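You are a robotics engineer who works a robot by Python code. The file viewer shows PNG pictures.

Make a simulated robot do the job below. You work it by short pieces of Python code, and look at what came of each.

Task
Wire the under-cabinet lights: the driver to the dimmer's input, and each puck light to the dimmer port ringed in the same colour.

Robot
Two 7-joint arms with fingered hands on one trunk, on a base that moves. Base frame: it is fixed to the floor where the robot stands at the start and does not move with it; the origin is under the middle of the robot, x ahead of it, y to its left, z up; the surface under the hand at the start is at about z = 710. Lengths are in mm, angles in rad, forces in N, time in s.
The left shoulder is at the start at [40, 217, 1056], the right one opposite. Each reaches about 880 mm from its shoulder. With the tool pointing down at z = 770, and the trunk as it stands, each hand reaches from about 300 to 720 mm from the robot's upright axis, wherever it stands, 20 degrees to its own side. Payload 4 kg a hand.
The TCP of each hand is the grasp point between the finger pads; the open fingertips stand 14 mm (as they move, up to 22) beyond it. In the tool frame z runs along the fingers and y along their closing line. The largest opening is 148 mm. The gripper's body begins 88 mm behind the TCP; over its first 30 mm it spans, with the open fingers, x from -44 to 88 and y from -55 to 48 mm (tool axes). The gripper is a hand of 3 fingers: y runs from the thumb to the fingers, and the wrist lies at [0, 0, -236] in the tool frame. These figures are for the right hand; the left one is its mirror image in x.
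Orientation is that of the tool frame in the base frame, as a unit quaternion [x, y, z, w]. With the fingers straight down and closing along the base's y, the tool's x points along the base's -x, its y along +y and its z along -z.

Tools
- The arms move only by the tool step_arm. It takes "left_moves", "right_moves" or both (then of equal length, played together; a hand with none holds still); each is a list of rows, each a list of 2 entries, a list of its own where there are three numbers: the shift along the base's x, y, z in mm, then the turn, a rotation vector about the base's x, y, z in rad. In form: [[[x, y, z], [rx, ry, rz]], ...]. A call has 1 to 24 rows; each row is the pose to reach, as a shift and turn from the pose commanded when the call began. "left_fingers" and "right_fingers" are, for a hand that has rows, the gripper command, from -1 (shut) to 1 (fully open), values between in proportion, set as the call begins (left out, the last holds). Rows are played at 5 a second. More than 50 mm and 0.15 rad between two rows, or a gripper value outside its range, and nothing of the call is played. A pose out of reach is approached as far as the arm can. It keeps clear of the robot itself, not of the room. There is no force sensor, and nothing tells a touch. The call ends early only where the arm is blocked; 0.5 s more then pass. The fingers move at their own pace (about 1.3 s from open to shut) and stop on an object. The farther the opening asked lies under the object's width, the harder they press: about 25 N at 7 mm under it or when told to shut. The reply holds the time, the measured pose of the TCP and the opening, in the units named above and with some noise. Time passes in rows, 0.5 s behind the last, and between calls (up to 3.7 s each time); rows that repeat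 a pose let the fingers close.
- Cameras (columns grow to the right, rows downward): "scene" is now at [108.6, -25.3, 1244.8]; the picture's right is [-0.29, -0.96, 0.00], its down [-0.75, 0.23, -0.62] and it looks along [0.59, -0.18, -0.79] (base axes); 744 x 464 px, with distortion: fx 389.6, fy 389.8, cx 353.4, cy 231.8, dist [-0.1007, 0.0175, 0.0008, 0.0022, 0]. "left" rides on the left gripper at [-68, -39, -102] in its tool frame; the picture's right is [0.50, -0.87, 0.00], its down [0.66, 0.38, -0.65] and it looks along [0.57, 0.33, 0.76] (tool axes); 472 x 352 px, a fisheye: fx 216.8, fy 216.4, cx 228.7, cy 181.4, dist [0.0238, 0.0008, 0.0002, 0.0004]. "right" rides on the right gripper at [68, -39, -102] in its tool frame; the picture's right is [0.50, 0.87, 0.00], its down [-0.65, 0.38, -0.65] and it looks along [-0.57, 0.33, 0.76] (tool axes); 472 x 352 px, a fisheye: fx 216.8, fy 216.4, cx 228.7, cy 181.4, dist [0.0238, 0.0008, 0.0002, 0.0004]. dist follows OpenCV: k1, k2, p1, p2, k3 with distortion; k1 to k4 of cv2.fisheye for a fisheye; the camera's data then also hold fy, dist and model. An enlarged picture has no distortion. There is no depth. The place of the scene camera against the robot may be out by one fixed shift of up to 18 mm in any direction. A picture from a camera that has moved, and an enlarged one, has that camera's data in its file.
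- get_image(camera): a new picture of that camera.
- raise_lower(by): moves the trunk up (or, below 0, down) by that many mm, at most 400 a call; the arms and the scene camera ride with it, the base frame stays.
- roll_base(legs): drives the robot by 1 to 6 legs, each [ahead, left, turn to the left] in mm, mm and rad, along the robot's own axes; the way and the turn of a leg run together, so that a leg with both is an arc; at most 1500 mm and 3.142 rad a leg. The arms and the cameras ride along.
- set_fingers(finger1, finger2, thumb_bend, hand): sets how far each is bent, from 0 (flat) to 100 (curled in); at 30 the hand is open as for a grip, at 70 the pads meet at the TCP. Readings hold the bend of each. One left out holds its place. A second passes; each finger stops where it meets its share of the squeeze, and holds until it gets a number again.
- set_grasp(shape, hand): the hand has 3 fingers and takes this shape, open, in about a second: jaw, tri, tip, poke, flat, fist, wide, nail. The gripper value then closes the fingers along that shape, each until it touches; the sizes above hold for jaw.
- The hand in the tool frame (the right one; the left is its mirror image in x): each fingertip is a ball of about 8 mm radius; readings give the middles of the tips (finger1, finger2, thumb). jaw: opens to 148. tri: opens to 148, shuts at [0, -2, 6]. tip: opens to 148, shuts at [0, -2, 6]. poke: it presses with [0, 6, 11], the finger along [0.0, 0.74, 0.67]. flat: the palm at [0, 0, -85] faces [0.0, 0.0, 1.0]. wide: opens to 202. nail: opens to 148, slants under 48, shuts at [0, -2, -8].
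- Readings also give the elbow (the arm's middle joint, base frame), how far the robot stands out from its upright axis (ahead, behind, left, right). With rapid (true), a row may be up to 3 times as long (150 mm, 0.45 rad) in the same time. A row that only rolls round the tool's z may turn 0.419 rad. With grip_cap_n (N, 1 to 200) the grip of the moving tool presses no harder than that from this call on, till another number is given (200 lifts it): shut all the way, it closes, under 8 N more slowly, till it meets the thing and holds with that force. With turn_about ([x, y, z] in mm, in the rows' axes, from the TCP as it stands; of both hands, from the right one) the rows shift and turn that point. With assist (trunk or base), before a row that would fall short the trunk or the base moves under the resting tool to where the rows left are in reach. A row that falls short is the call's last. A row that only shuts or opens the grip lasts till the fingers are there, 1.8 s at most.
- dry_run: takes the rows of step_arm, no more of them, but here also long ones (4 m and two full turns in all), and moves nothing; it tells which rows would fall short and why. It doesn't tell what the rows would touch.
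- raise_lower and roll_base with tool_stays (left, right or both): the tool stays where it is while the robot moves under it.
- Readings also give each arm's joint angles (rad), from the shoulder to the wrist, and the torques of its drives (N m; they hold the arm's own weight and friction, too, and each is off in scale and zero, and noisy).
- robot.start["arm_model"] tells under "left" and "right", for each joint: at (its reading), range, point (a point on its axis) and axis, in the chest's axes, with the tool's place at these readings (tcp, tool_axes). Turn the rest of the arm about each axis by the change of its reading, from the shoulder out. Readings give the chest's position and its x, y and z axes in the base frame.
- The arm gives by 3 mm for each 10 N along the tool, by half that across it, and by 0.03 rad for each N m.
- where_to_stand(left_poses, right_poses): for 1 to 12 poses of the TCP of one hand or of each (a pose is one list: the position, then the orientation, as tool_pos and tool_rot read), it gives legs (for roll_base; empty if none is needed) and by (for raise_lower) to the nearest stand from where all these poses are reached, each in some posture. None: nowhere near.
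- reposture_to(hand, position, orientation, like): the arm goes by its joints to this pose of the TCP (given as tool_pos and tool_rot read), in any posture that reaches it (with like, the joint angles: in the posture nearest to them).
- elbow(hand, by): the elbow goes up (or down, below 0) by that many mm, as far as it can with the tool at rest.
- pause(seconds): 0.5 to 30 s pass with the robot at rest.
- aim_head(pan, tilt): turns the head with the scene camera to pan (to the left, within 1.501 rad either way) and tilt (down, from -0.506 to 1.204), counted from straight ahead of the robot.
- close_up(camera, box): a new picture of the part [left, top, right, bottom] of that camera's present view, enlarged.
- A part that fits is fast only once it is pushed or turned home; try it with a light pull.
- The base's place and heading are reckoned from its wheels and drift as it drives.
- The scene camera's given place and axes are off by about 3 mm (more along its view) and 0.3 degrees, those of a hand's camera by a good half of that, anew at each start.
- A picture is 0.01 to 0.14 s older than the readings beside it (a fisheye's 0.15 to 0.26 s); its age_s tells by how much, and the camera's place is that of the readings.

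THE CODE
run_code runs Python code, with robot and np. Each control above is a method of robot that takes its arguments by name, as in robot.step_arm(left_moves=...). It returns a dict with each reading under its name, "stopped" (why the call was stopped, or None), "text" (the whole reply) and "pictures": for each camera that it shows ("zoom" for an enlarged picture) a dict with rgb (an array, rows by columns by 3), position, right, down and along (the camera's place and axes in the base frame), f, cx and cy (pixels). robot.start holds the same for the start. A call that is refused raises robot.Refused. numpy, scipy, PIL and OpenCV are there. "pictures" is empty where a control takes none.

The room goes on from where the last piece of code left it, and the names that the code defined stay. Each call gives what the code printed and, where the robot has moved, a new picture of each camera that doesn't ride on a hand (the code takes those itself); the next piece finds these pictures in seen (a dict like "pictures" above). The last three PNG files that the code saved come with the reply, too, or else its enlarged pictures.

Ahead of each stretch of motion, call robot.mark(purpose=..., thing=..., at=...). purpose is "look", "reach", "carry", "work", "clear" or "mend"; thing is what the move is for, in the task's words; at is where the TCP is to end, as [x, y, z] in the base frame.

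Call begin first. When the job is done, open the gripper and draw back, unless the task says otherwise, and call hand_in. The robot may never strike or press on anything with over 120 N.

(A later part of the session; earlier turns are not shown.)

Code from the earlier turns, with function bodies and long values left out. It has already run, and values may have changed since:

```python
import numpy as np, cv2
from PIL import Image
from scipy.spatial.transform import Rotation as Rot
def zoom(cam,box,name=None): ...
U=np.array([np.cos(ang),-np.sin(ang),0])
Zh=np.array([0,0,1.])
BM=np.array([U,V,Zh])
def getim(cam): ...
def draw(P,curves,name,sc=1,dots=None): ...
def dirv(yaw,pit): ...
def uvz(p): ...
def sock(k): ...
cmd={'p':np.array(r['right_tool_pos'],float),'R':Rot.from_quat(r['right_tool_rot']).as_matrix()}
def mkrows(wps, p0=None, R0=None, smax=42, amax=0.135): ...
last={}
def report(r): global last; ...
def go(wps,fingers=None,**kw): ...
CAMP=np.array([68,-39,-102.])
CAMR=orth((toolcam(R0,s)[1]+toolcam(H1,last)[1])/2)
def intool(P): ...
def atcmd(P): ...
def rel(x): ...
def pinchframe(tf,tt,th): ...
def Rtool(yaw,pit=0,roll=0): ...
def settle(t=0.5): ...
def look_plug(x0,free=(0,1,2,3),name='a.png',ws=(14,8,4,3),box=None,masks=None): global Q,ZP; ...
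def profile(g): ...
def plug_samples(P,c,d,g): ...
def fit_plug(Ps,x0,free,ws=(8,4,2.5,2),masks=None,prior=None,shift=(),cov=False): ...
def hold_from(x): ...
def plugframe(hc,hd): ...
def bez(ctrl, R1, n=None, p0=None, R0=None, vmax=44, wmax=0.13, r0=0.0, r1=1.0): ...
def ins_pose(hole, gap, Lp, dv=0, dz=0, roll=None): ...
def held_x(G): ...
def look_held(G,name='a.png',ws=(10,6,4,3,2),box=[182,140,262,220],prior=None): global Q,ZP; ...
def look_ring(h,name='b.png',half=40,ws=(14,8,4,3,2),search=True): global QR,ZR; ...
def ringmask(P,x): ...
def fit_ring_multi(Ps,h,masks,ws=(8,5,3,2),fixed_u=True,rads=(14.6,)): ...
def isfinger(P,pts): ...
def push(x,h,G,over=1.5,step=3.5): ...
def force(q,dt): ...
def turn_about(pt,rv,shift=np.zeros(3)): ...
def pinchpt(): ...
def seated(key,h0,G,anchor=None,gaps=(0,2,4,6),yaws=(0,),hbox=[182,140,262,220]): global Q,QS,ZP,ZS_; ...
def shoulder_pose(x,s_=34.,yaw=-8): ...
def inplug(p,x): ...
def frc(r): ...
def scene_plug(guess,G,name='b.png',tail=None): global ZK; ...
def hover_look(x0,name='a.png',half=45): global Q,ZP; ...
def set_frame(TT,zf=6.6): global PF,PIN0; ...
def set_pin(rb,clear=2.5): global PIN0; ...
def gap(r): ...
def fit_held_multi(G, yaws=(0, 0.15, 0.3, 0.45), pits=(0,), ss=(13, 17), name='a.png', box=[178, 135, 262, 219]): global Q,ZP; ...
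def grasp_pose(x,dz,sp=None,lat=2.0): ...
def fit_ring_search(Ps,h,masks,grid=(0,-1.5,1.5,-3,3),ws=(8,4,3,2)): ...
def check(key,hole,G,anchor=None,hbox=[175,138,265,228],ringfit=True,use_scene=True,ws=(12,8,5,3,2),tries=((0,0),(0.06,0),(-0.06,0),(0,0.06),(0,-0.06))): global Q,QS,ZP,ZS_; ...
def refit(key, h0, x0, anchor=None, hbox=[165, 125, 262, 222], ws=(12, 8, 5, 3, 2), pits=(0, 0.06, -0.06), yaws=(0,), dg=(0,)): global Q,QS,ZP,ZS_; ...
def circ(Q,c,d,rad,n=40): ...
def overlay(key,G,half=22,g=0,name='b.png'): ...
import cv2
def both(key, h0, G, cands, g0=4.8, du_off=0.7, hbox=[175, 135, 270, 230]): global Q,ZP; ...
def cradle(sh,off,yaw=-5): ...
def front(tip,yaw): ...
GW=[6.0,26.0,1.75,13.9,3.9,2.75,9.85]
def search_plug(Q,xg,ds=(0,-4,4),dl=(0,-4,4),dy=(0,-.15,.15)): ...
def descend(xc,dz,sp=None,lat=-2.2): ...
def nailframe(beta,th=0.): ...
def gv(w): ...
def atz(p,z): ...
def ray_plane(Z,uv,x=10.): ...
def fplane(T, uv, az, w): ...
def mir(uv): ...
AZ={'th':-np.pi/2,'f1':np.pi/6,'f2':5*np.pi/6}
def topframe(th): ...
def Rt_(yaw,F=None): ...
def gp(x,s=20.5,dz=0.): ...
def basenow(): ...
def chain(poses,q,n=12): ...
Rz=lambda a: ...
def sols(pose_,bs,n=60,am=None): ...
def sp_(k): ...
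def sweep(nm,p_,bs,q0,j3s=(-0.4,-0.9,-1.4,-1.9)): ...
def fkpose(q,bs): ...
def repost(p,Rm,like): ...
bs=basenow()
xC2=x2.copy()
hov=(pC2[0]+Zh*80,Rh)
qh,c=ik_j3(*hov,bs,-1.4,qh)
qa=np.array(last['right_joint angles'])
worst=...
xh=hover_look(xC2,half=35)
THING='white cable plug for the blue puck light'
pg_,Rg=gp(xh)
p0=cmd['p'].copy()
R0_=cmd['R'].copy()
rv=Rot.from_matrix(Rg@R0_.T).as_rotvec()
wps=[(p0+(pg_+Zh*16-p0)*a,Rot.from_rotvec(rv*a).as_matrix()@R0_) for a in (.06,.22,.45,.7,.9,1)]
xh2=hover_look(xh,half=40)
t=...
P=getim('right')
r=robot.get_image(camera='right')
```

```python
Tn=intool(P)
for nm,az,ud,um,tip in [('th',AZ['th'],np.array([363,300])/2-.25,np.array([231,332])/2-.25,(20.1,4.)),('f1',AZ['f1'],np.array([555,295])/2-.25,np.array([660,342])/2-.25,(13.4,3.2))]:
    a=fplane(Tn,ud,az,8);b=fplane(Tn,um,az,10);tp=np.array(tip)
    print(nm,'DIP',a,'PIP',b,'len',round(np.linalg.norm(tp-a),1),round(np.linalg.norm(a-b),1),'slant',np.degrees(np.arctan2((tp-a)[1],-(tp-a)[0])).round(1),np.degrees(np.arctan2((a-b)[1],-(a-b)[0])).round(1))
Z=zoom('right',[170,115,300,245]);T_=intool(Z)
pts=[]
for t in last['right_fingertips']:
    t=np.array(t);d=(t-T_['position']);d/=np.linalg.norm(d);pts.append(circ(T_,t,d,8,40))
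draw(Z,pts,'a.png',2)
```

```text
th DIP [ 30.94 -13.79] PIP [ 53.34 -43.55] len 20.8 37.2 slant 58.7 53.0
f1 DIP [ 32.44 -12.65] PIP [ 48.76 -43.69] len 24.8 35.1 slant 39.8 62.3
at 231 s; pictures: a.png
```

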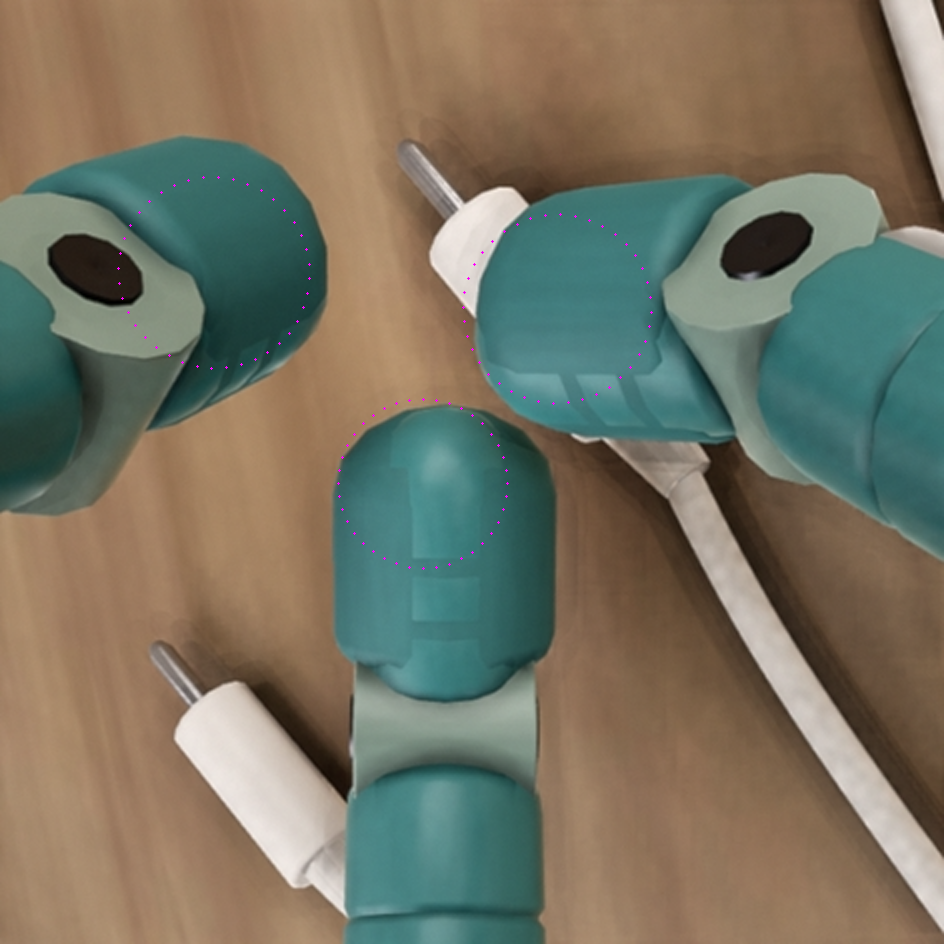

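```python
CAMP_old=CAMP.copy();CAMP=CAMP-1.6*CAMR[:,0]
xh2=hover_look(xh2,half=40)
PINt=np.array([0,8.3,4.3]);PIN0=PINt.copy()
pg_,Rg=gp(xh2,s=20.0)
t0=np.array(last['right_joint torques'])
r=go([(atz(pg_,cmd['p'][2]-1),Rg),(pg_+Zh*13,Rg),(pg_+Zh*8,Rg)],fingers=gv(29.5));r=settle()
xd=look_plug(xh2,box=[190,115,290,215],ws=(10,6,3,2))
for nm,t in zip(['f1','f2','th'],last['right_fingertips']): print(nm,inplug(t,xd))
print(frc(r))
```

```text
plug [ 520.02 -251.39  718.16   -1.  ] change [ 1.28 -0.38  0.92  0.  ] (0.29, 48) rel [21.81 -1.33 15.32]
t 232.4 stopped None | tcp uvz [ 511.24 -235.26  735.5 ] meas-cmd [0.9  1.19 0.26] rot err mrad [1.75 4.1  0.48]
  bend [62.0, 62.0, 62.0] w 29.8 tips [[18.3, 11.8, 6.0], [-20.6, 10.3, 5.4], [-0.2, -23.2, 5.2]]
  q [0.859, 1.401, -1.421, 2.238, 1.312, -2.274, 0.0] tq [10.72, 5.91, 4.79, 1.49, -0.26, -0.76, 0.24] elbow [ 313.29 -326.57  999.6 ] chest z 1054.6
t 232.9 stopped None | tcp uvz [ 511.07 -235.11  735.3 ] meas-cmd [0.73 1.34 0.06] rot err mrad [1.75 4.1  0.48]
  bend [62.0, 62.0, 62.0] w 29.8 tips [[18.3, 11.8, 6.0], [-20.6, 10.3, 5.4], [-0.2, -23.2, 5.2]]
  q [0.857, 1.401, -1.421, 2.238, 1.312, -2.274, 0.002] tq [11.07, 6.39, 4.93, 1.54, -0.32, -0.66, 0.1] elbow [ 313.29 -326.57  999.6 ] chest z 1054.6
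plug [ 519.51 -251.39  719.35   -1.     -0.02] [0.34, 85] rel [19.84  0.44  6.47]
f1 [-20.8  -17.86   2.7 ]
f2 [-20.27  21.04   4.23]
th [ 1.1   0.63 30.02]
[ 0.28 -0.05 -0.23]
at 233 s; pictures: scene, a.png
```

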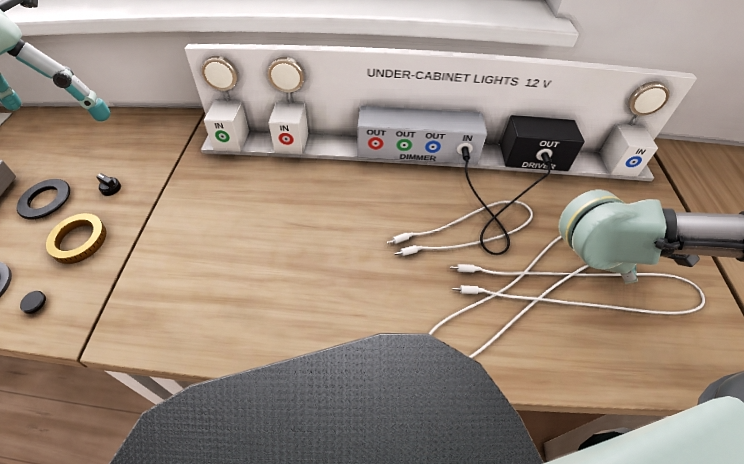

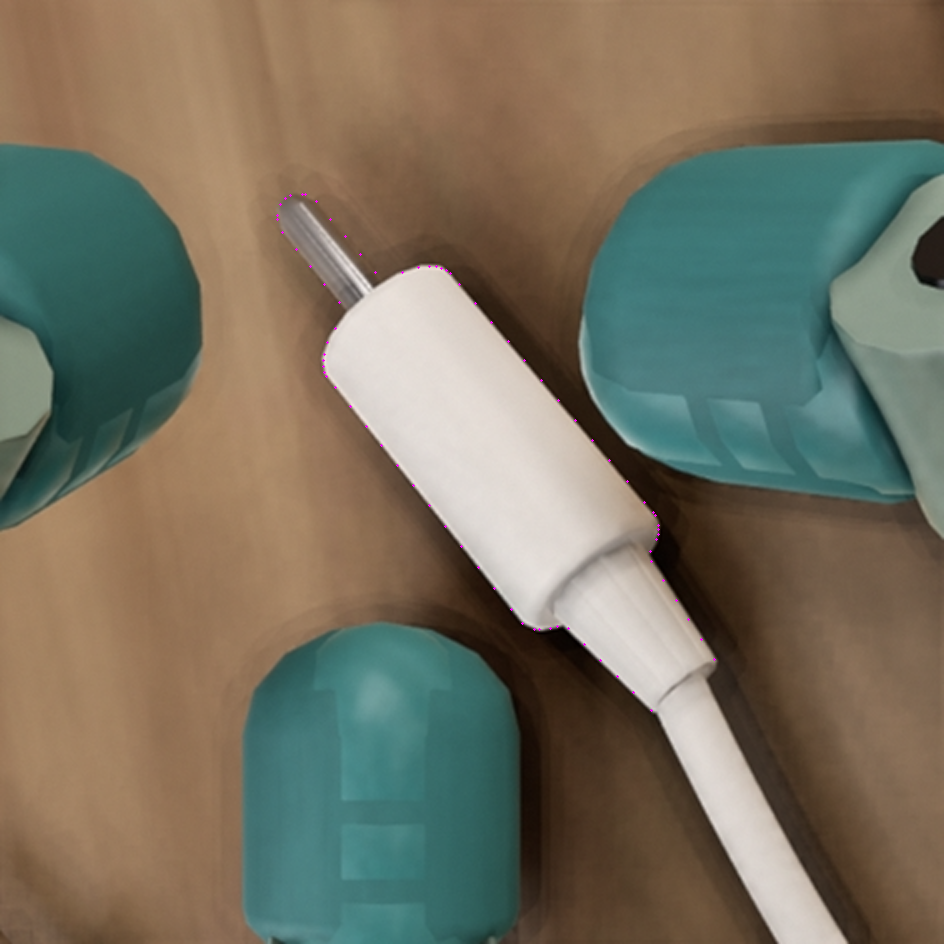

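```python
xd[4]=0;xd=look_plug(xd,box=[190,115,290,215],ws=(6,3,2))
l_=np.cross(Zh,dirv(xd[3],0));p1=cmd['p']-Zh*6.0-l_*0.7
t0=np.array(last['right_joint torques'])
r=go([(p1,cmd['R'],3.1)]);print(frc(r))
r=go([(p1,cmd['R'])],fingers=-1,grip_cap_n=5);r=settle();print(frc(r))
xe=look_plug(xd,box=[190,115,290,215],ws=(14,8,4,2))
for nm,t in zip(['f1','f2','th'],last['right_fingertips']): print(nm,inplug(t,xe))
```

```text
plug [ 519.74 -251.45  719.1    -1.01    0.  ] [0.22, 85] rel [19.9   0.08  7.06]
t 233.7 stopped None | tcp uvz [ 510.38 -235.81  731.2 ] meas-cmd [0.64 1.01 1.96] rot err mrad [0.97 1.65 1.22]
  bend [62.0, 62.0, 62.0] w 29.9 tips [[19.0, 10.9, 5.5], [-20.6, 10.3, 5.4], [-0.2, -23.2, 5.2]]
  q [0.848, 1.398, -1.424, 2.229, 1.295, -2.26, -0.002] tq [9.55, 5.99, 4.42, 1.33, -0.32, -0.39, 0.17] elbow [ 314.48 -325.77  998.8 ] chest z 1054.6
[ 1.88 -0.71 -3.14]
t 235.3 stopped None | tcp uvz [ 509.68 -235.67  730.2 ] meas-cmd [-0.07  1.16  0.96] rot err mrad [1.36 4.84 2.29]
  bend [68.0, 68.0, 71.0] w 5.1 tips [[10.8, 3.3, 5.2], [-10.8, 4.0, 4.9], [0.3, -5.3, 2.9]]
  q [0.846, 1.396, -1.424, 2.227, 1.292, -2.257, -0.003] tq [11.01, 6.57, 5.07, 0.99, -0.31, -0.74, 0.18] elbow [ 312.72 -327.55  999.6 ] chest z 1054.6
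t 235.8 stopped None | tcp uvz [ 509.68 -235.67  730.2 ] meas-cmd [-0.07  1.16  0.96] rot err mrad [1.36 4.84 2.29]
  bend [69.0, 69.0, 71.0] w 5.0 tips [[10.8, 3.3, 5.2], [-10.0, 4.2, 4.8], [0.3, -5.3, 2.9]]
  q [0.846, 1.396, -1.424, 2.227, 1.292, -2.257, -0.003] tq [11.21, 6.19, 5.32, 1.43, -0.34, -0.74, 0.22] elbow [ 312.72 -327.55  999.6 ] chest z 1054.6
[-0.18  0.19  0.65]
plug [ 519.4  -253.67  718.53   -0.99    0.  ] [0.36, 43] rel [21.58  1.26  1.63]
f1 [-17.72  -9.57   4.81]
f2 [-18.42  11.24   4.4 ]
th [-13.71   0.89  12.81]
at 236 s; pictures: scene, a.png
```

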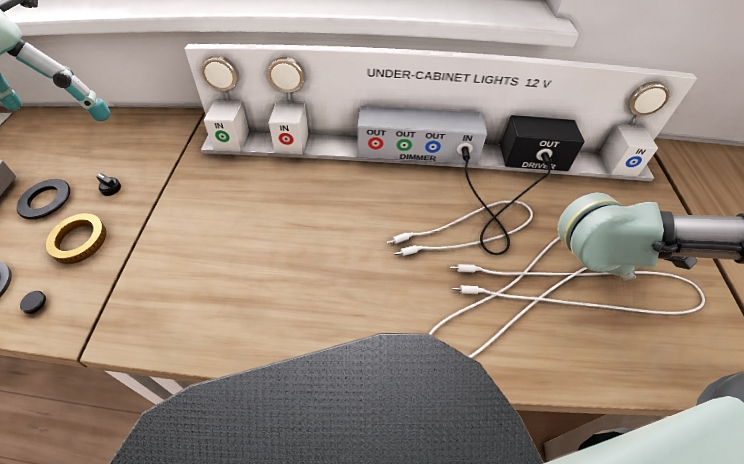

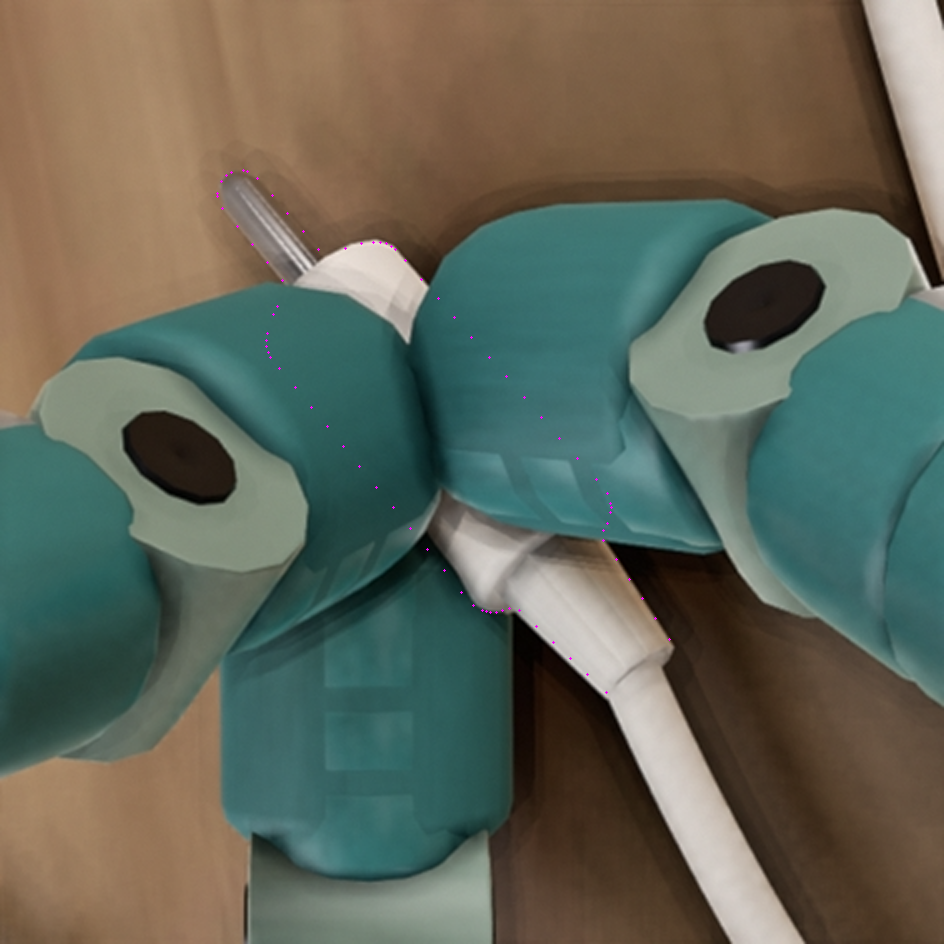

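```python
def sf(**kw):
    r=robot.set_fingers(hand='right',**kw);report(r);return r
def tipsrel(x):
    for nm,t in zip(['f1','f2','th'],last['right_fingertips']): print(' ',nm,inplug(t,x))
BOX=[190,115,290,215]
robot.mark(purpose='mend',thing=THING,at=[float(v) for v in cmd['p']-Zh*4])
r=sf(finger1=64.5,finger2=64.5,thumb_bend=60)
xe=look_plug(xe,ws=(14,8,4,2));tipsrel(xe);print(frc(r))
```

```text
t 237.3 stopped None | tcp uvz [ 509.77 -235.63  730.4 ] meas-cmd [0.02 1.2  1.16] rot err mrad [1.36 4.84 2.29]
  bend [64.0, 64.0, 64.0] w 13.9 tips [[15.9, 9.7, 6.3], [-15.6, 8.7, 6.3], [0.0, -15.2, 4.0]]
  q [0.848, 1.396, -1.424, 2.227, 1.292, -2.257, -0.003] tq [11.05, 6.05, 5.68, 1.45, -0.26, -0.67, 0.13] elbow [ 312.72 -327.55  999.6 ] chest z 1054.6
plug [ 519.08 -252.7   718.44   -0.99    0.  ] [0.27, 65] rel [20.59  0.85  1.72]
  f1 [-20.04 -15.06  -0.65]
  f2 [-19.31  16.44   0.11]
  th [-5.4   0.81 19.65]
[-0.53  0.64  0.72]
at 237 s; pictures: scene, a.png
```

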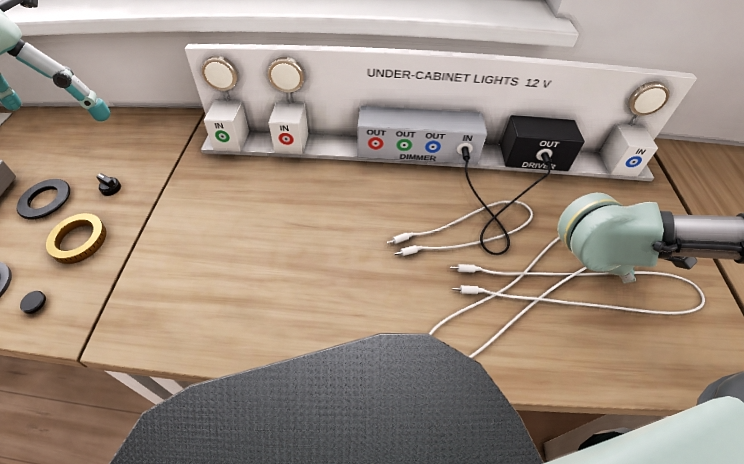

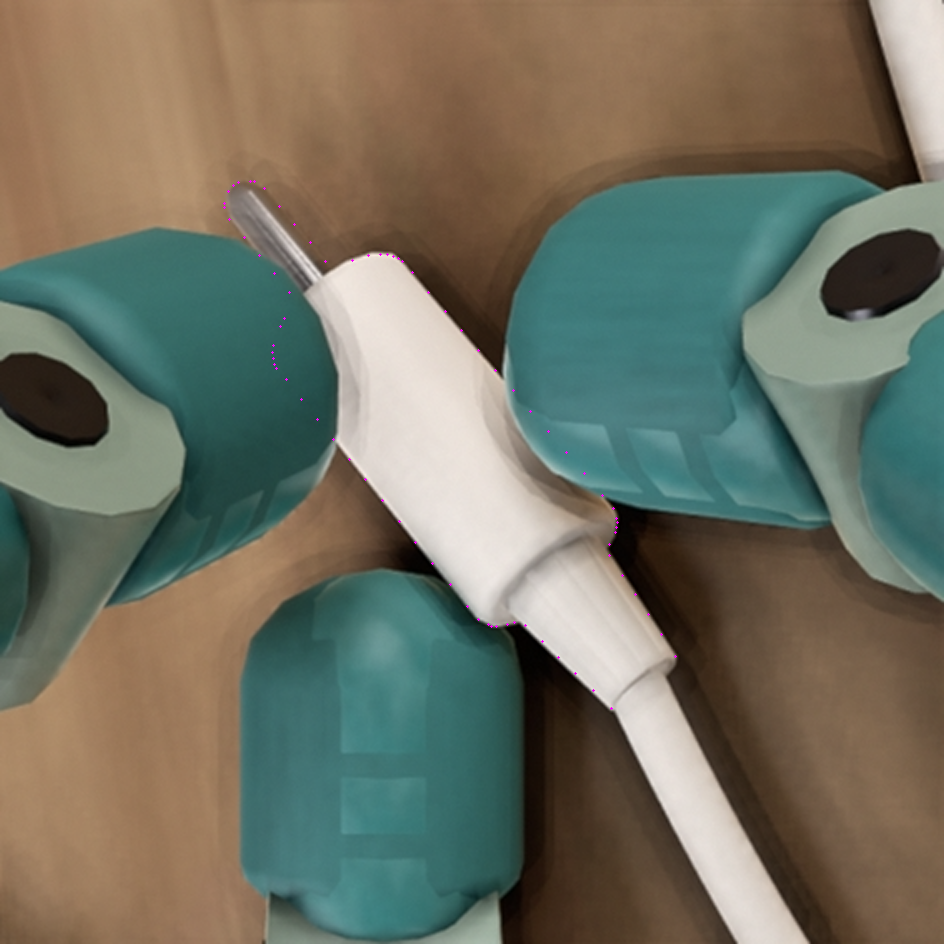

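```python
t0=np.array(last['right_joint torques']);p1=cmd['p']-Zh*4.2
r=go([(p1,cmd['R'],2.2)]);print(frc(r))
xf=look_plug(xe,ws=(14,8,4,2),name='b.png');tipsrel(xf)
r=sf(finger1=70,finger2=70);print(frc(r))
xg=look_plug(xf,ws=(14,8,4,2));tipsrel(xg)
```

```text
t 238.3 stopped None | tcp uvz [ 510.07 -235.83  728.3 ] meas-cmd [0.32 0.99 3.26] rot err mrad [ 0.51  2.53 -1.42]
  bend [65.0, 65.0, 61.0] w 22.9 tips [[16.2, 7.2, 5.0], [-15.3, 8.4, 5.1], [-0.4, -26.3, 5.9]]
  q [0.916, 1.396, -1.503, 2.225, 1.29, -2.246, 0.003] tq [9.11, 5.06, 3.72, 1.6, 0.16, 0.38, 0.18] elbow [ 315.36 -323.37 1002.2 ] chest z 1054.3
[ 2.59 -0.28 -7.99]
plug [ 519.07 -253.32  716.01   -1.      0.  ] [0.29, 81] rel [21.11  1.13 -0.05]
  f1 [-19.85 -15.07   0.32]
  f2 [-20.58  16.43  -0.65]
  th [ 2.8   1.55 25.01]
t 239.2 stopped None | tcp uvz [ 509.71 -235.76  728.  ] meas-cmd [-0.03  1.07  2.96] rot err mrad [0.13 3.26 0.4 ]
  bend [65.0, 66.0, 61.0] w 22.1 tips [[15.1, 7.0, 6.3], [-13.6, 8.3, 5.0], [-0.4, -26.3, 5.9]]
  q [0.916, 1.396, -1.504, 2.225, 1.288, -2.244, 0.003] tq [9.63, 5.41, 3.89, 0.65, -0.08, 0.12, 0.21] elbow [ 315.36 -323.37 1002.2 ] chest z 1054.3
[ 4.3  -2.13 -8.55]
plug [ 519.35 -253.02  716.17   -0.99    0.  ] [0.28, 79] rel [21.01  0.77 -0.21]
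  f1 [-18.67 -14.34  -0.54]
  f2 [-20.47  14.37  -0.67]
  th [ 2.9   1.14 24.85]
at 239 s; pictures: scene, b.png, a.png
```

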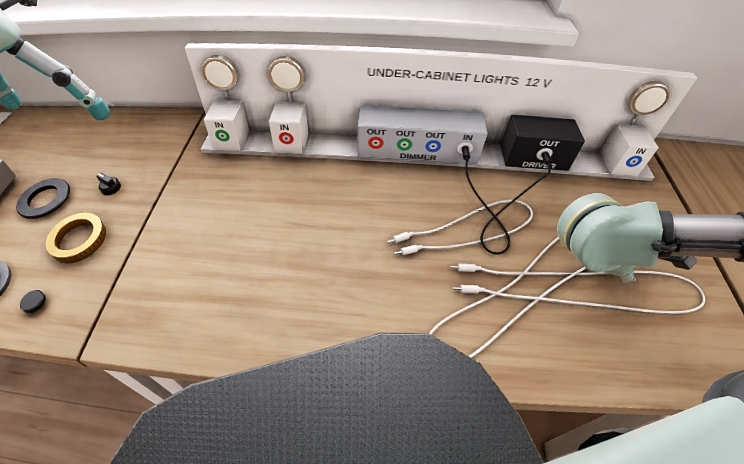

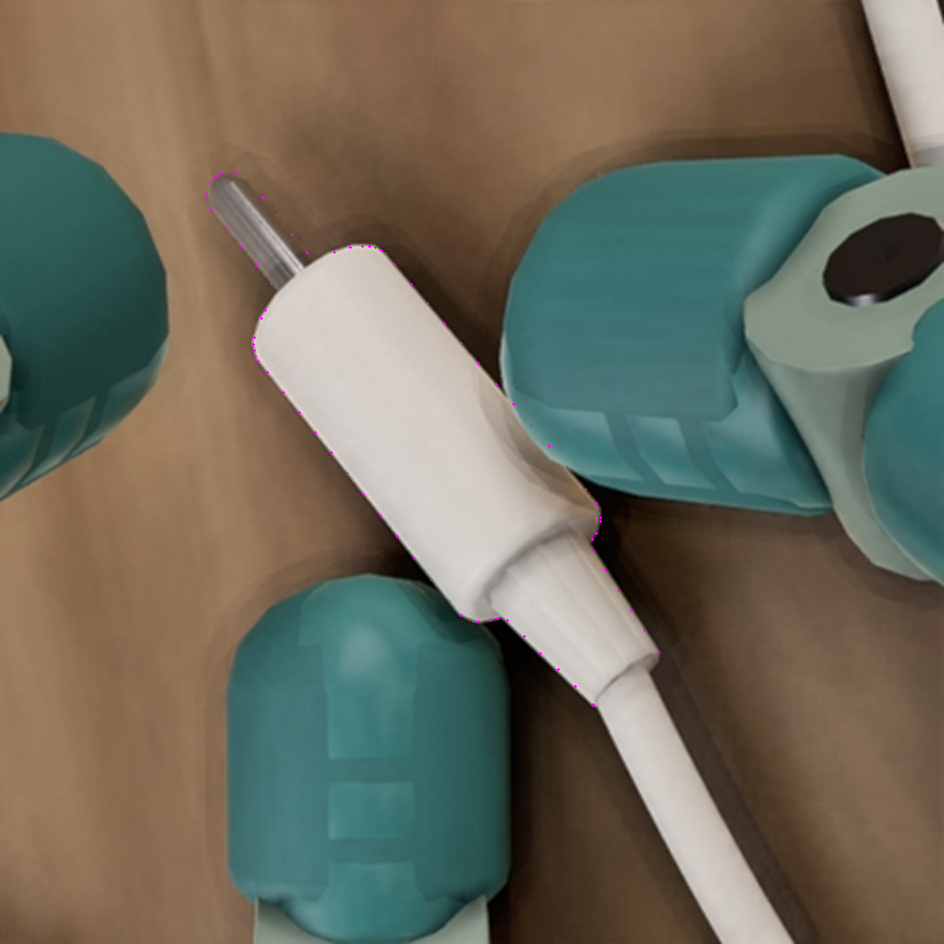

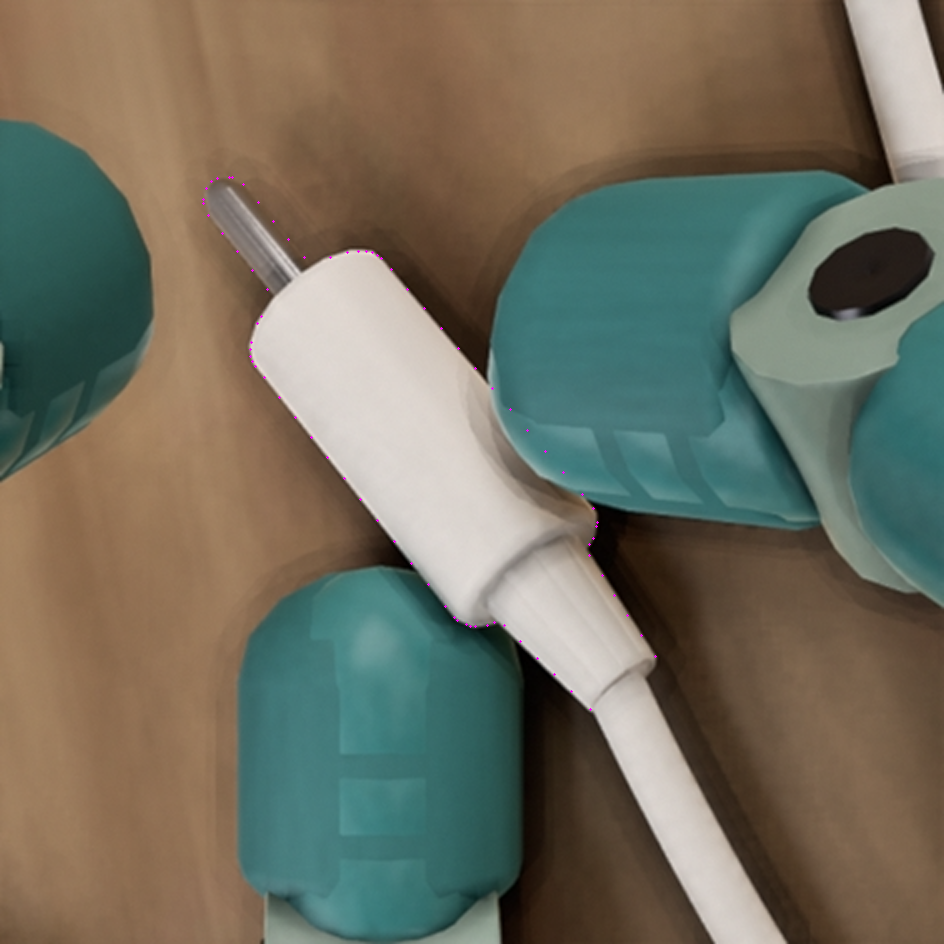

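```python
r=go([(cmd['p'],cmd['R'])],grip_cap_n=200);print(frc(r))
r=sf(finger1=70,finger2=70);print(frc(r))
xg2=look_plug(xg,ws=(14,8,4,2));tipsrel(xg2)
```

```text
t 239.5 stopped None | tcp uvz [ 509.71 -235.76  728.  ] meas-cmd [-0.03  1.07  2.96] rot err mrad [0.13 3.26 0.4 ]
  bend [66.0, 66.0, 61.0] w 22.1 tips [[15.1, 7.0, 6.3], [-13.6, 8.3, 5.0], [-0.4, -26.3, 5.9]]
  q [0.916, 1.396, -1.504, 2.225, 1.288, -2.244, 0.003] tq [9.17, 5.54, 3.62, 1.03, -0.09, 0.12, 0.21] elbow [ 315.36 -323.37 1002.2 ] chest z 1054.3
[ 3.93 -1.87 -8.17]
t 240.4 stopped None | tcp uvz [ 510.75 -236.74  727.4 ] meas-cmd [1.01 0.08 2.36] rot err mrad [0.13 3.26 0.4 ]
  bend [67.0, 67.0, 61.0] w 18.0 tips [[12.2, 5.0, 8.5], [-11.9, 4.5, 6.0], [-0.4, -26.3, 5.9]]
  q [0.915, 1.396, -1.504, 2.225, 1.286, -2.243, 0.005] tq [10.17, 5.56, 4.01, 0.9, -0.13, -0.33, 0.35] elbow [ 314.09 -324.52 1000.9 ] chest z 1054.3
[ 2.21 -1.95 -4.82]
plug [ 520.57 -255.63  716.53   -0.98    0.  ] [0.21, 55] rel [23.85  1.46 -0.57]
  f1 [-18.67 -10.81  -0.83]
  f2 [-19.91  13.31   1.19]
  th [ 0.07  1.54 24.5 ]
at 240 s; pictures: scene, a.png
```

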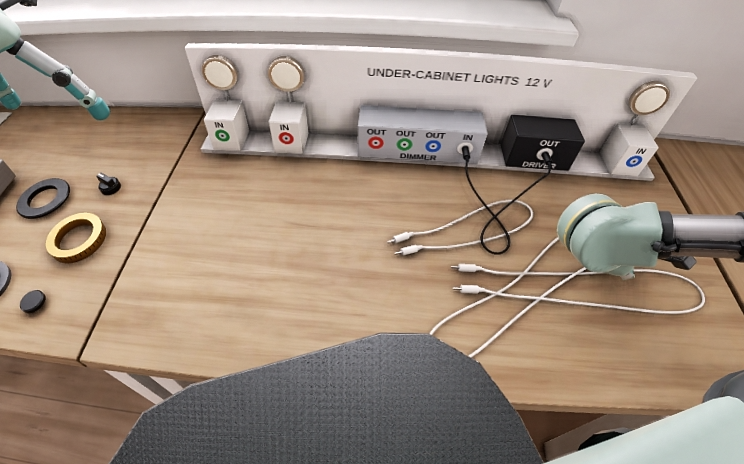

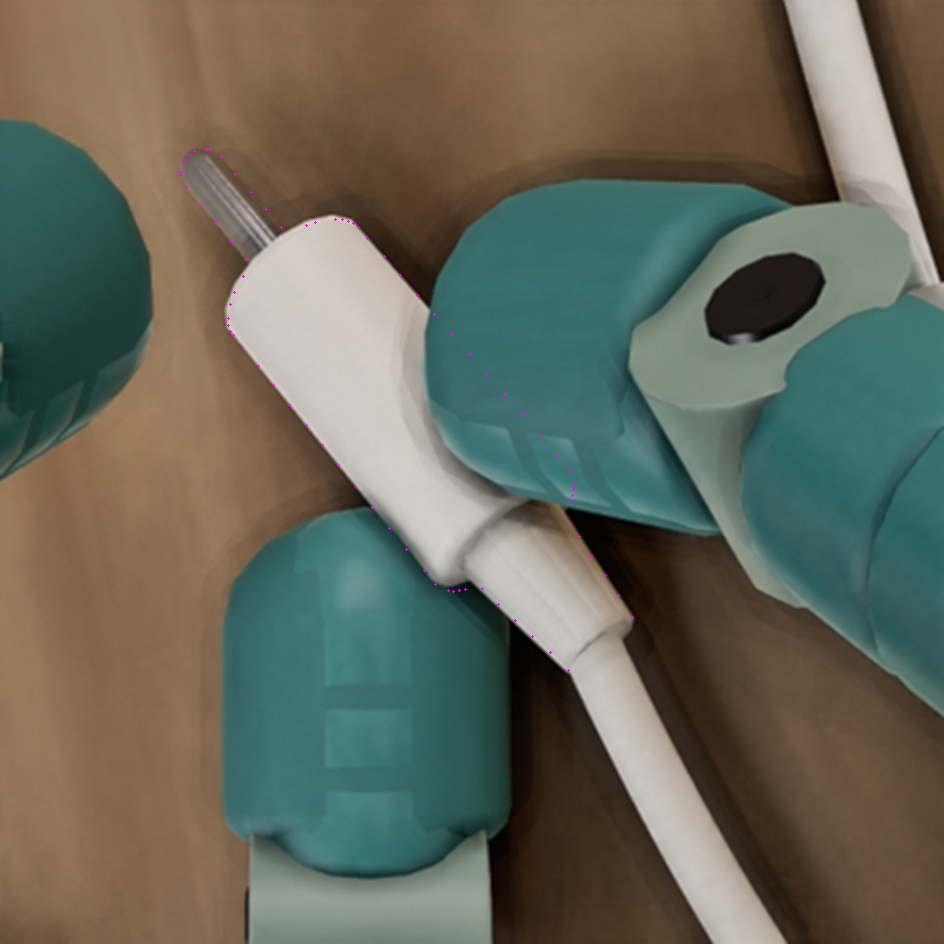

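```python
hc,hd=hold_from(xg2)
robot.mark(purpose='carry',thing=THING,at=[float(v) for v in gp(np.r_[uvz(sock('pb')-U*40),0])[0]])
p0=cmd['p'].copy()
r=go([(p0+Zh*4,cmd['R']),(p0+Zh*12,cmd['R']),(p0+Zh*28,cmd['R'])]);r=settle()
xi=look_plug(held_x(GW),free=(0,1,2,3,4),ws=(16,10,6,3,2));tipsrel(xi)
P=getim('right');Image.fromarray(cv2.resize(P['rgb'],None,fx=2,fy=2,interpolation=cv2.INTER_CUBIC)).save('r.png')
```

```text
t 241.6 stopped None | tcp uvz [ 508.79 -237.21  753.3 ] meas-cmd [-0.96 -0.38  0.26] rot err mrad [4.1  5.32 0.38]
  bend [66.0, 66.0, 61.0] w 19.9 tips [[11.7, 7.3, 7.7], [-11.8, 6.6, 7.0], [-0.4, -26.3, 5.9]]
  q [0.956, 1.429, -1.468, 2.269, 1.372, -2.304, 0.0] tq [11.69, 6.26, 5.66, 1.66, -0.32, -0.83, 0.13] elbow [ 311.81 -333.09 1011.9 ] chest z 1053.8
t 242.1 stopped None | tcp uvz [ 508.58 -237.5   753.7 ] meas-cmd [-1.17 -0.68  0.66] rot err mrad [4.93 3.7  1.2 ]
  bend [66.0, 66.0, 61.0] w 19.9 tips [[11.7, 7.3, 7.7], [-11.8, 6.6, 7.0], [-0.4, -26.3, 5.9]]
  q [0.956, 1.431, -1.468, 2.271, 1.372, -2.304, 0.0] tq [10.7, 5.48, 5.14, 1.76, -0.47, -0.68, 0.18] elbow [ 311.81 -333.09 1011.9 ] chest z 1053.8
plug [ 521.3  -255.16  740.68   -0.95   -0.06] [0.21, 61] rel [23.97  1.45  1.96]
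  f1 [-21.26 -10.4    0.63]
  f2 [-20.22  13.08   1.68]
  th [-1.5   0.67 28.31]
at 242 s; pictures: scene, a.png, r.png
```

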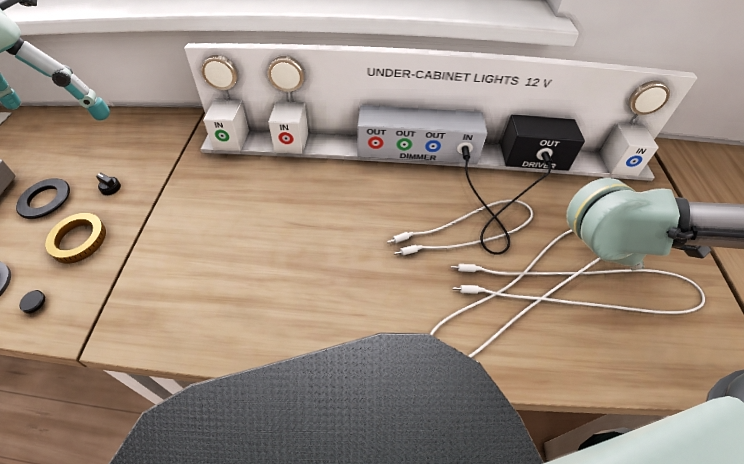

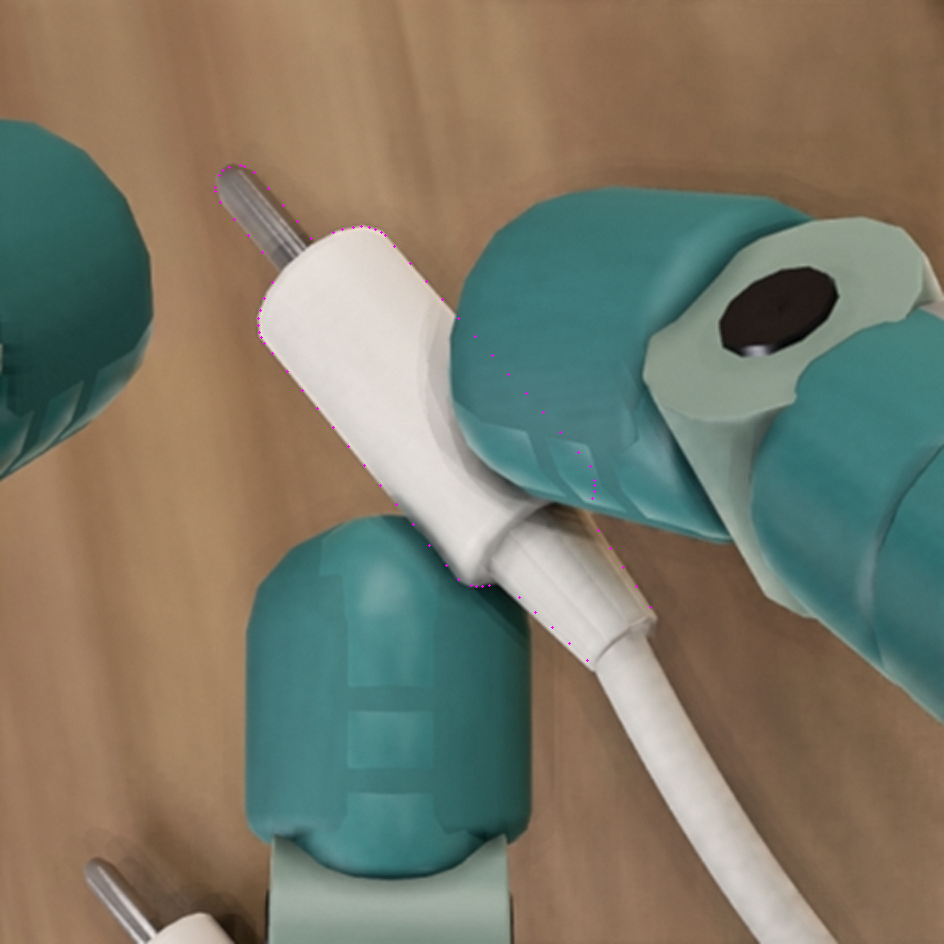

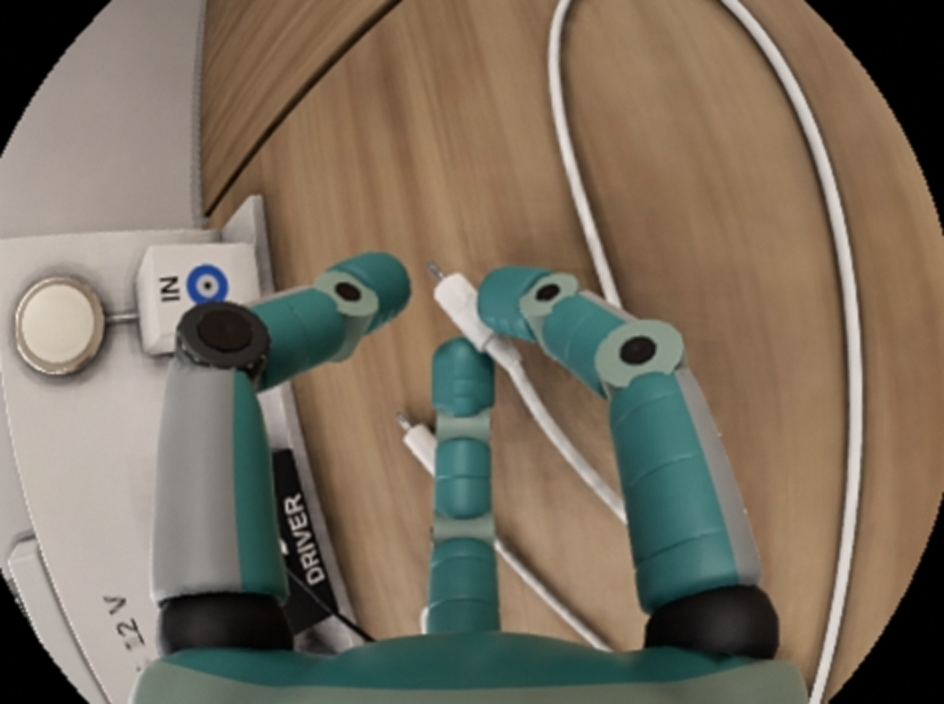

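```python
hc,hd=hold_from(xi);HF=plugframe(hc,hd);ROLL=0.
hole=sock('pb')+np.array([-1.5,-1.5,0.3])@BM
p1,R1=ins_pose(hole,28,GW[3])
wps=bez([cmd['p']+Zh*35+(p1-cmd['p'])*0.25,p1-U*45+Zh*12,p1],R1,r1=0.85)
p2,R2=ins_pose(hole,-14,GW[3])
t=robot.dry_run(right_moves=mkrows(wps+[(p2,R2)]))['text'];print(len(wps),t);assert 'every row' in t
r=sf(thumb_bend=36)
r=go(wps);r=settle()
xi2=look_plug(held_x(GW),free=(0,1,2,3,4),ws=(16,10,6,3,2));tipsrel(xi2);print(hold_from(xi2),hc,hd)
h1=look_ring(hole)
P=getim('right');Image.fromarray(cv2.resize(P['rgb'],None,fx=2,fy=2,interpolation=cv2.INTER_CUBIC)).save('r.png')
```

```text
11 every row is in reach
right fingertips at the last pose, as now bent (base frame): [[510.0, -554.0, 767.0], [519.0, -532.0, 767.0], [532.0, -551.0, 794.0]]
t 243.1 stopped None | tcp uvz [ 508.62 -237.6   753.6 ] meas-cmd [-1.13 -0.77  0.56] rot err mrad [4.93 3.7  1.2 ]
  bend [66.0, 66.0, 37.0] w 65.1 tips [[11.7, 7.3, 7.7], [-11.8, 6.6, 7.0], [-0.2, -73.0, 5.4]]
  q [0.956, 1.431, -1.468, 2.271, 1.372, -2.304, 0.0] tq [10.81, 5.57, 4.45, 1.91, -0.4, -0.68, 0.22] elbow [ 311.81 -333.09 1011.9 ] chest z 1053.8
t 245.9 stopped None | tcp uvz [ 637.12 -312.93  776.9 ] meas-cmd [-0.69  0.1  -0.15] rot err mrad [-0.29 -0.58  3.  ]
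  bend [66.0, 66.0, 38.0] w 65.9 tips [[11.7, 7.3, 7.7], [-11.8, 6.6, 7.0], [-0.2, -73.0, 5.4]]
  q [0.803, 1.751, -1.408, 1.78, 0.377, -0.431, -1.447] tq [6.07, 8.19, 6.38, -0.92, -0.12, -0.17, 0.22] elbow [ 227.59 -365.4  1081.  ] chest z 1053.8
t 246.5 stopped None | tcp uvz [ 637.38 -313.04  776.9 ] meas-cmd [-0.43 -0.01 -0.15] rot err mrad [-1.24  1.17  1.29]
  bend [66.0, 66.0, 38.0] w 65.9 tips [[11.7, 7.3, 7.7], [-11.8, 6.6, 7.0], [-0.2, -73.0, 5.4]]
  q [0.803, 1.749, -1.408, 1.78, 0.377, -0.433, -1.447] tq [7.51, 8.45, 5.95, -1.0, -0.16, -0.12, 0.2] elbow [ 227.59 -365.4  1081.  ] chest z 1053.8
plug [ 660.86 -314.37  764.84   -0.04    0.02] [0.32, 62] rel [24.71  0.53  3.49]
  f1 [-21.59 -11.21   2.13]
  f2 [-21.39  12.29   3.11]
  th [27.22  0.07 66.05]
(array([ 0.21, -4.51, 25.72]), array([-0.01, -0.63,  0.78])) [ 0.27 -4.88 24.47] [-0.05 -0.61  0.79]
ring [ 700.75 -313.14  763.98] change [-1.25  1.26 -1.92] (0.12, 71)
at 246 s; pictures: scene, a.png, b.png, r.png
```

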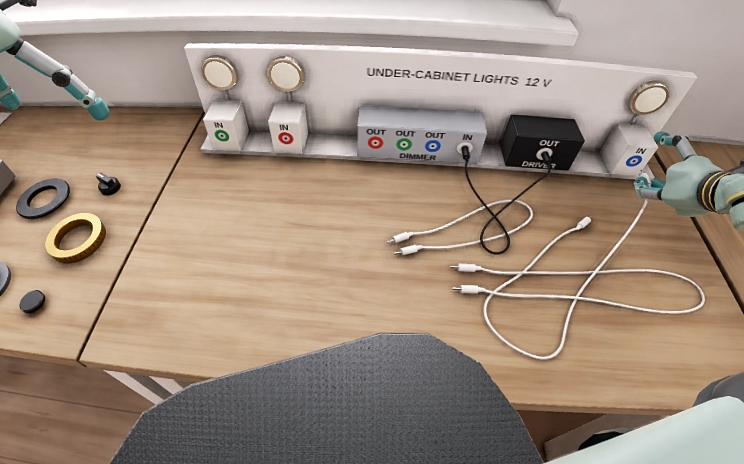

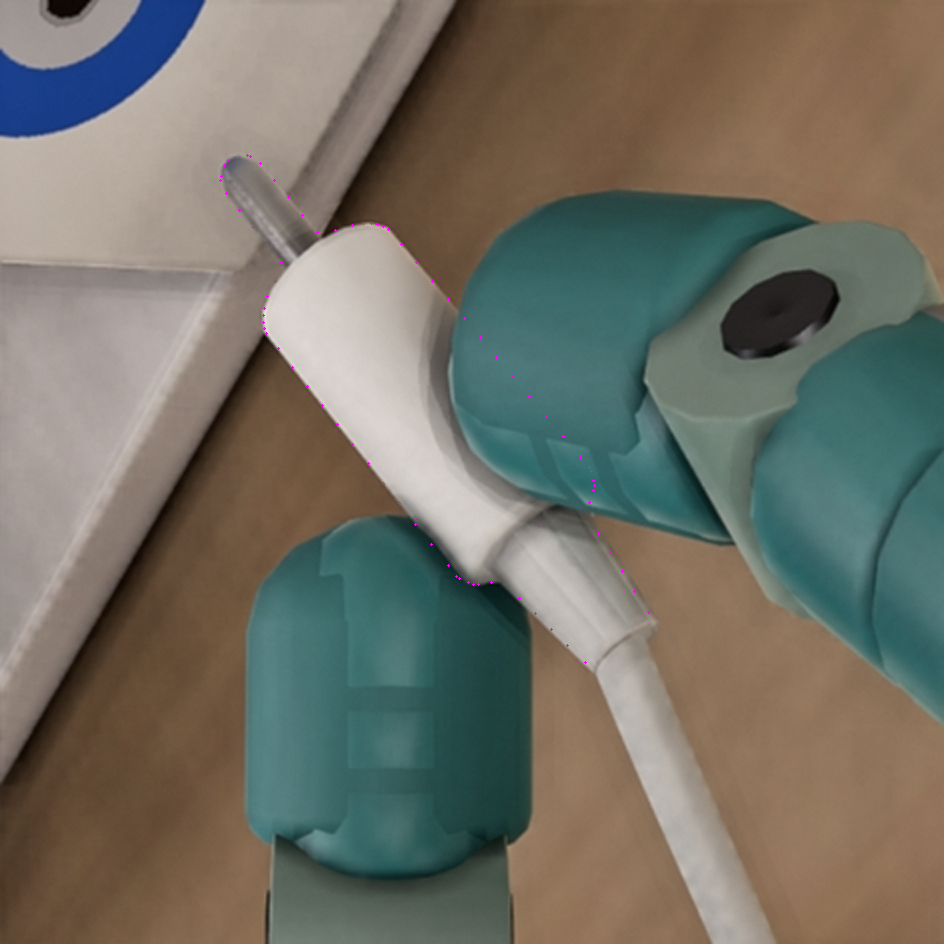

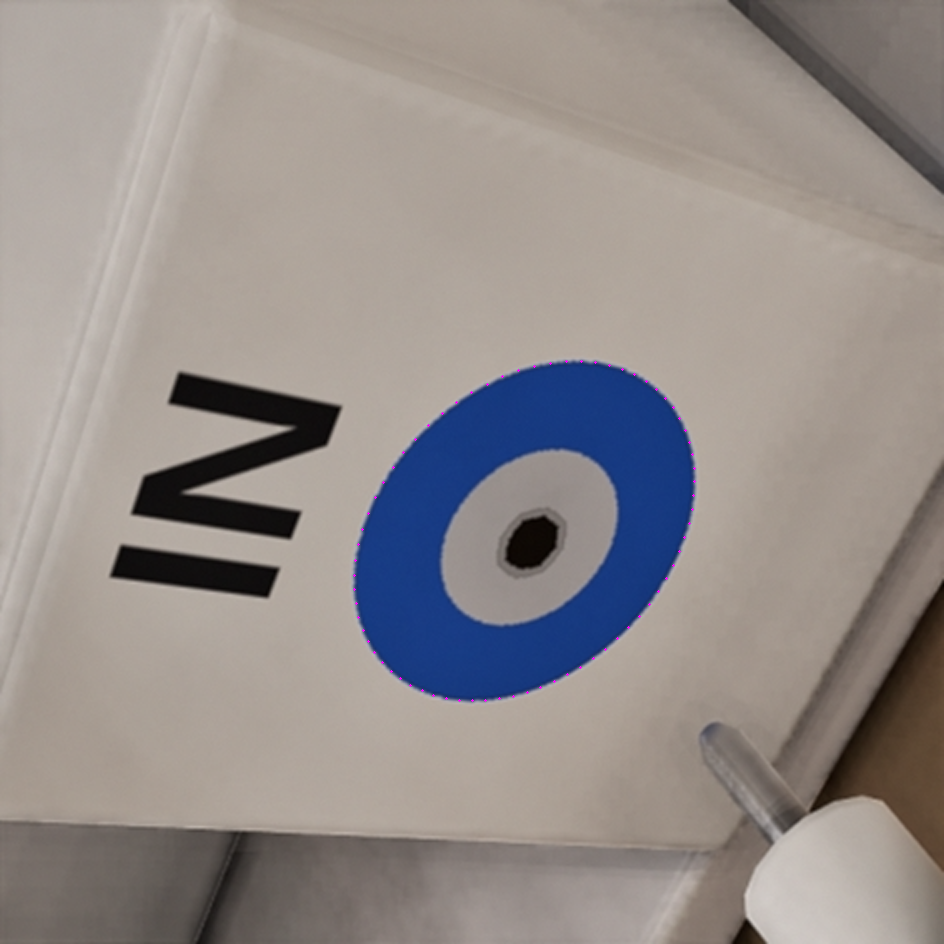

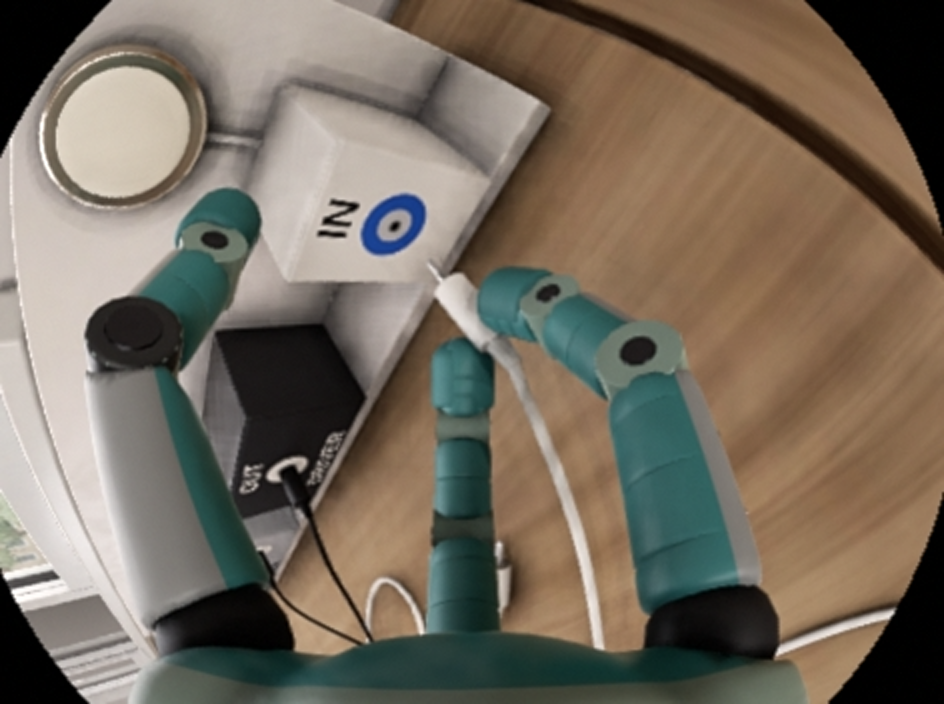

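```python
a,b=hold_from(xi2);hc=(hc+a)/2;hd=(hd+b);hd/=np.linalg.norm(hd);HF=plugframe(hc,hd)
p1,R1=ins_pose(h1,4,GW[3])
r=go([(cmd['p']+(p1-cmd['p'])*.6,R1),(p1,R1)]);r=settle()
h2,xj=check('pb',h1,GW,hbox=[180,100,285,205])
```

```text
t 247.4 stopped None | tcp uvz [ 660.61 -311.61  776.6 ] meas-cmd [0.34 0.6  0.72] rot err mrad [-1.48 -0.63 -0.26]
  bend [66.0, 66.0, 38.0] w 65.9 tips [[11.7, 7.3, 7.7], [-11.8, 6.6, 7.0], [-0.2, -73.0, 5.4]]
  q [0.73, 1.7, -1.297, 1.7, 0.524, -0.403, -1.616] tq [7.59, 8.93, 6.68, -0.92, -0.21, 0.21, 0.13] elbow [ 243.08 -365.88 1074.1 ] chest z 1053.8
t 248.0 stopped None | tcp uvz [ 660.74 -311.66  776.1 ] meas-cmd [0.47 0.54 0.22] rot err mrad [-1.48 -0.63 -0.26]
  bend [66.0, 66.0, 38.0] w 65.9 tips [[11.7, 7.3, 7.7], [-11.8, 6.6, 7.0], [-0.2, -73.0, 5.4]]
  q [0.73, 1.7, -1.299, 1.698, 0.522, -0.403, -1.616] tq [8.48, 9.3, 5.82, -1.02, -0.18, 0.02, 0.12] elbow [ 243.08 -365.88 1074.1 ] chest z 1053.8
ring by hand cam [-0.   -0.67  0.15] [0.19, 112]
ring by scene [-0.    1.5   0.06] [0.08, 107]
  cand 148 [-4.62 -0.38  0.68] [-1.58  1.28]
  cand 148 [-4.62 -0.38  0.68] [-1.58  1.28]
  cand 148 [-4.62 -0.38  0.69] [-1.59  1.29]
plug change [-0.61 -0.66  0.52] yaw,pitch deg [-1.58  1.28] 0.23 [58, 50]
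TIP - HOLE [-4.62 -0.38  0.68]  FRONT - HOLE [-18.51   0.01   0.37]
  f2 [-20.52  12.79   2.32]
  th [29.01  1.03 64.62]
at 248 s; pictures: scene, a.png, b.png
```

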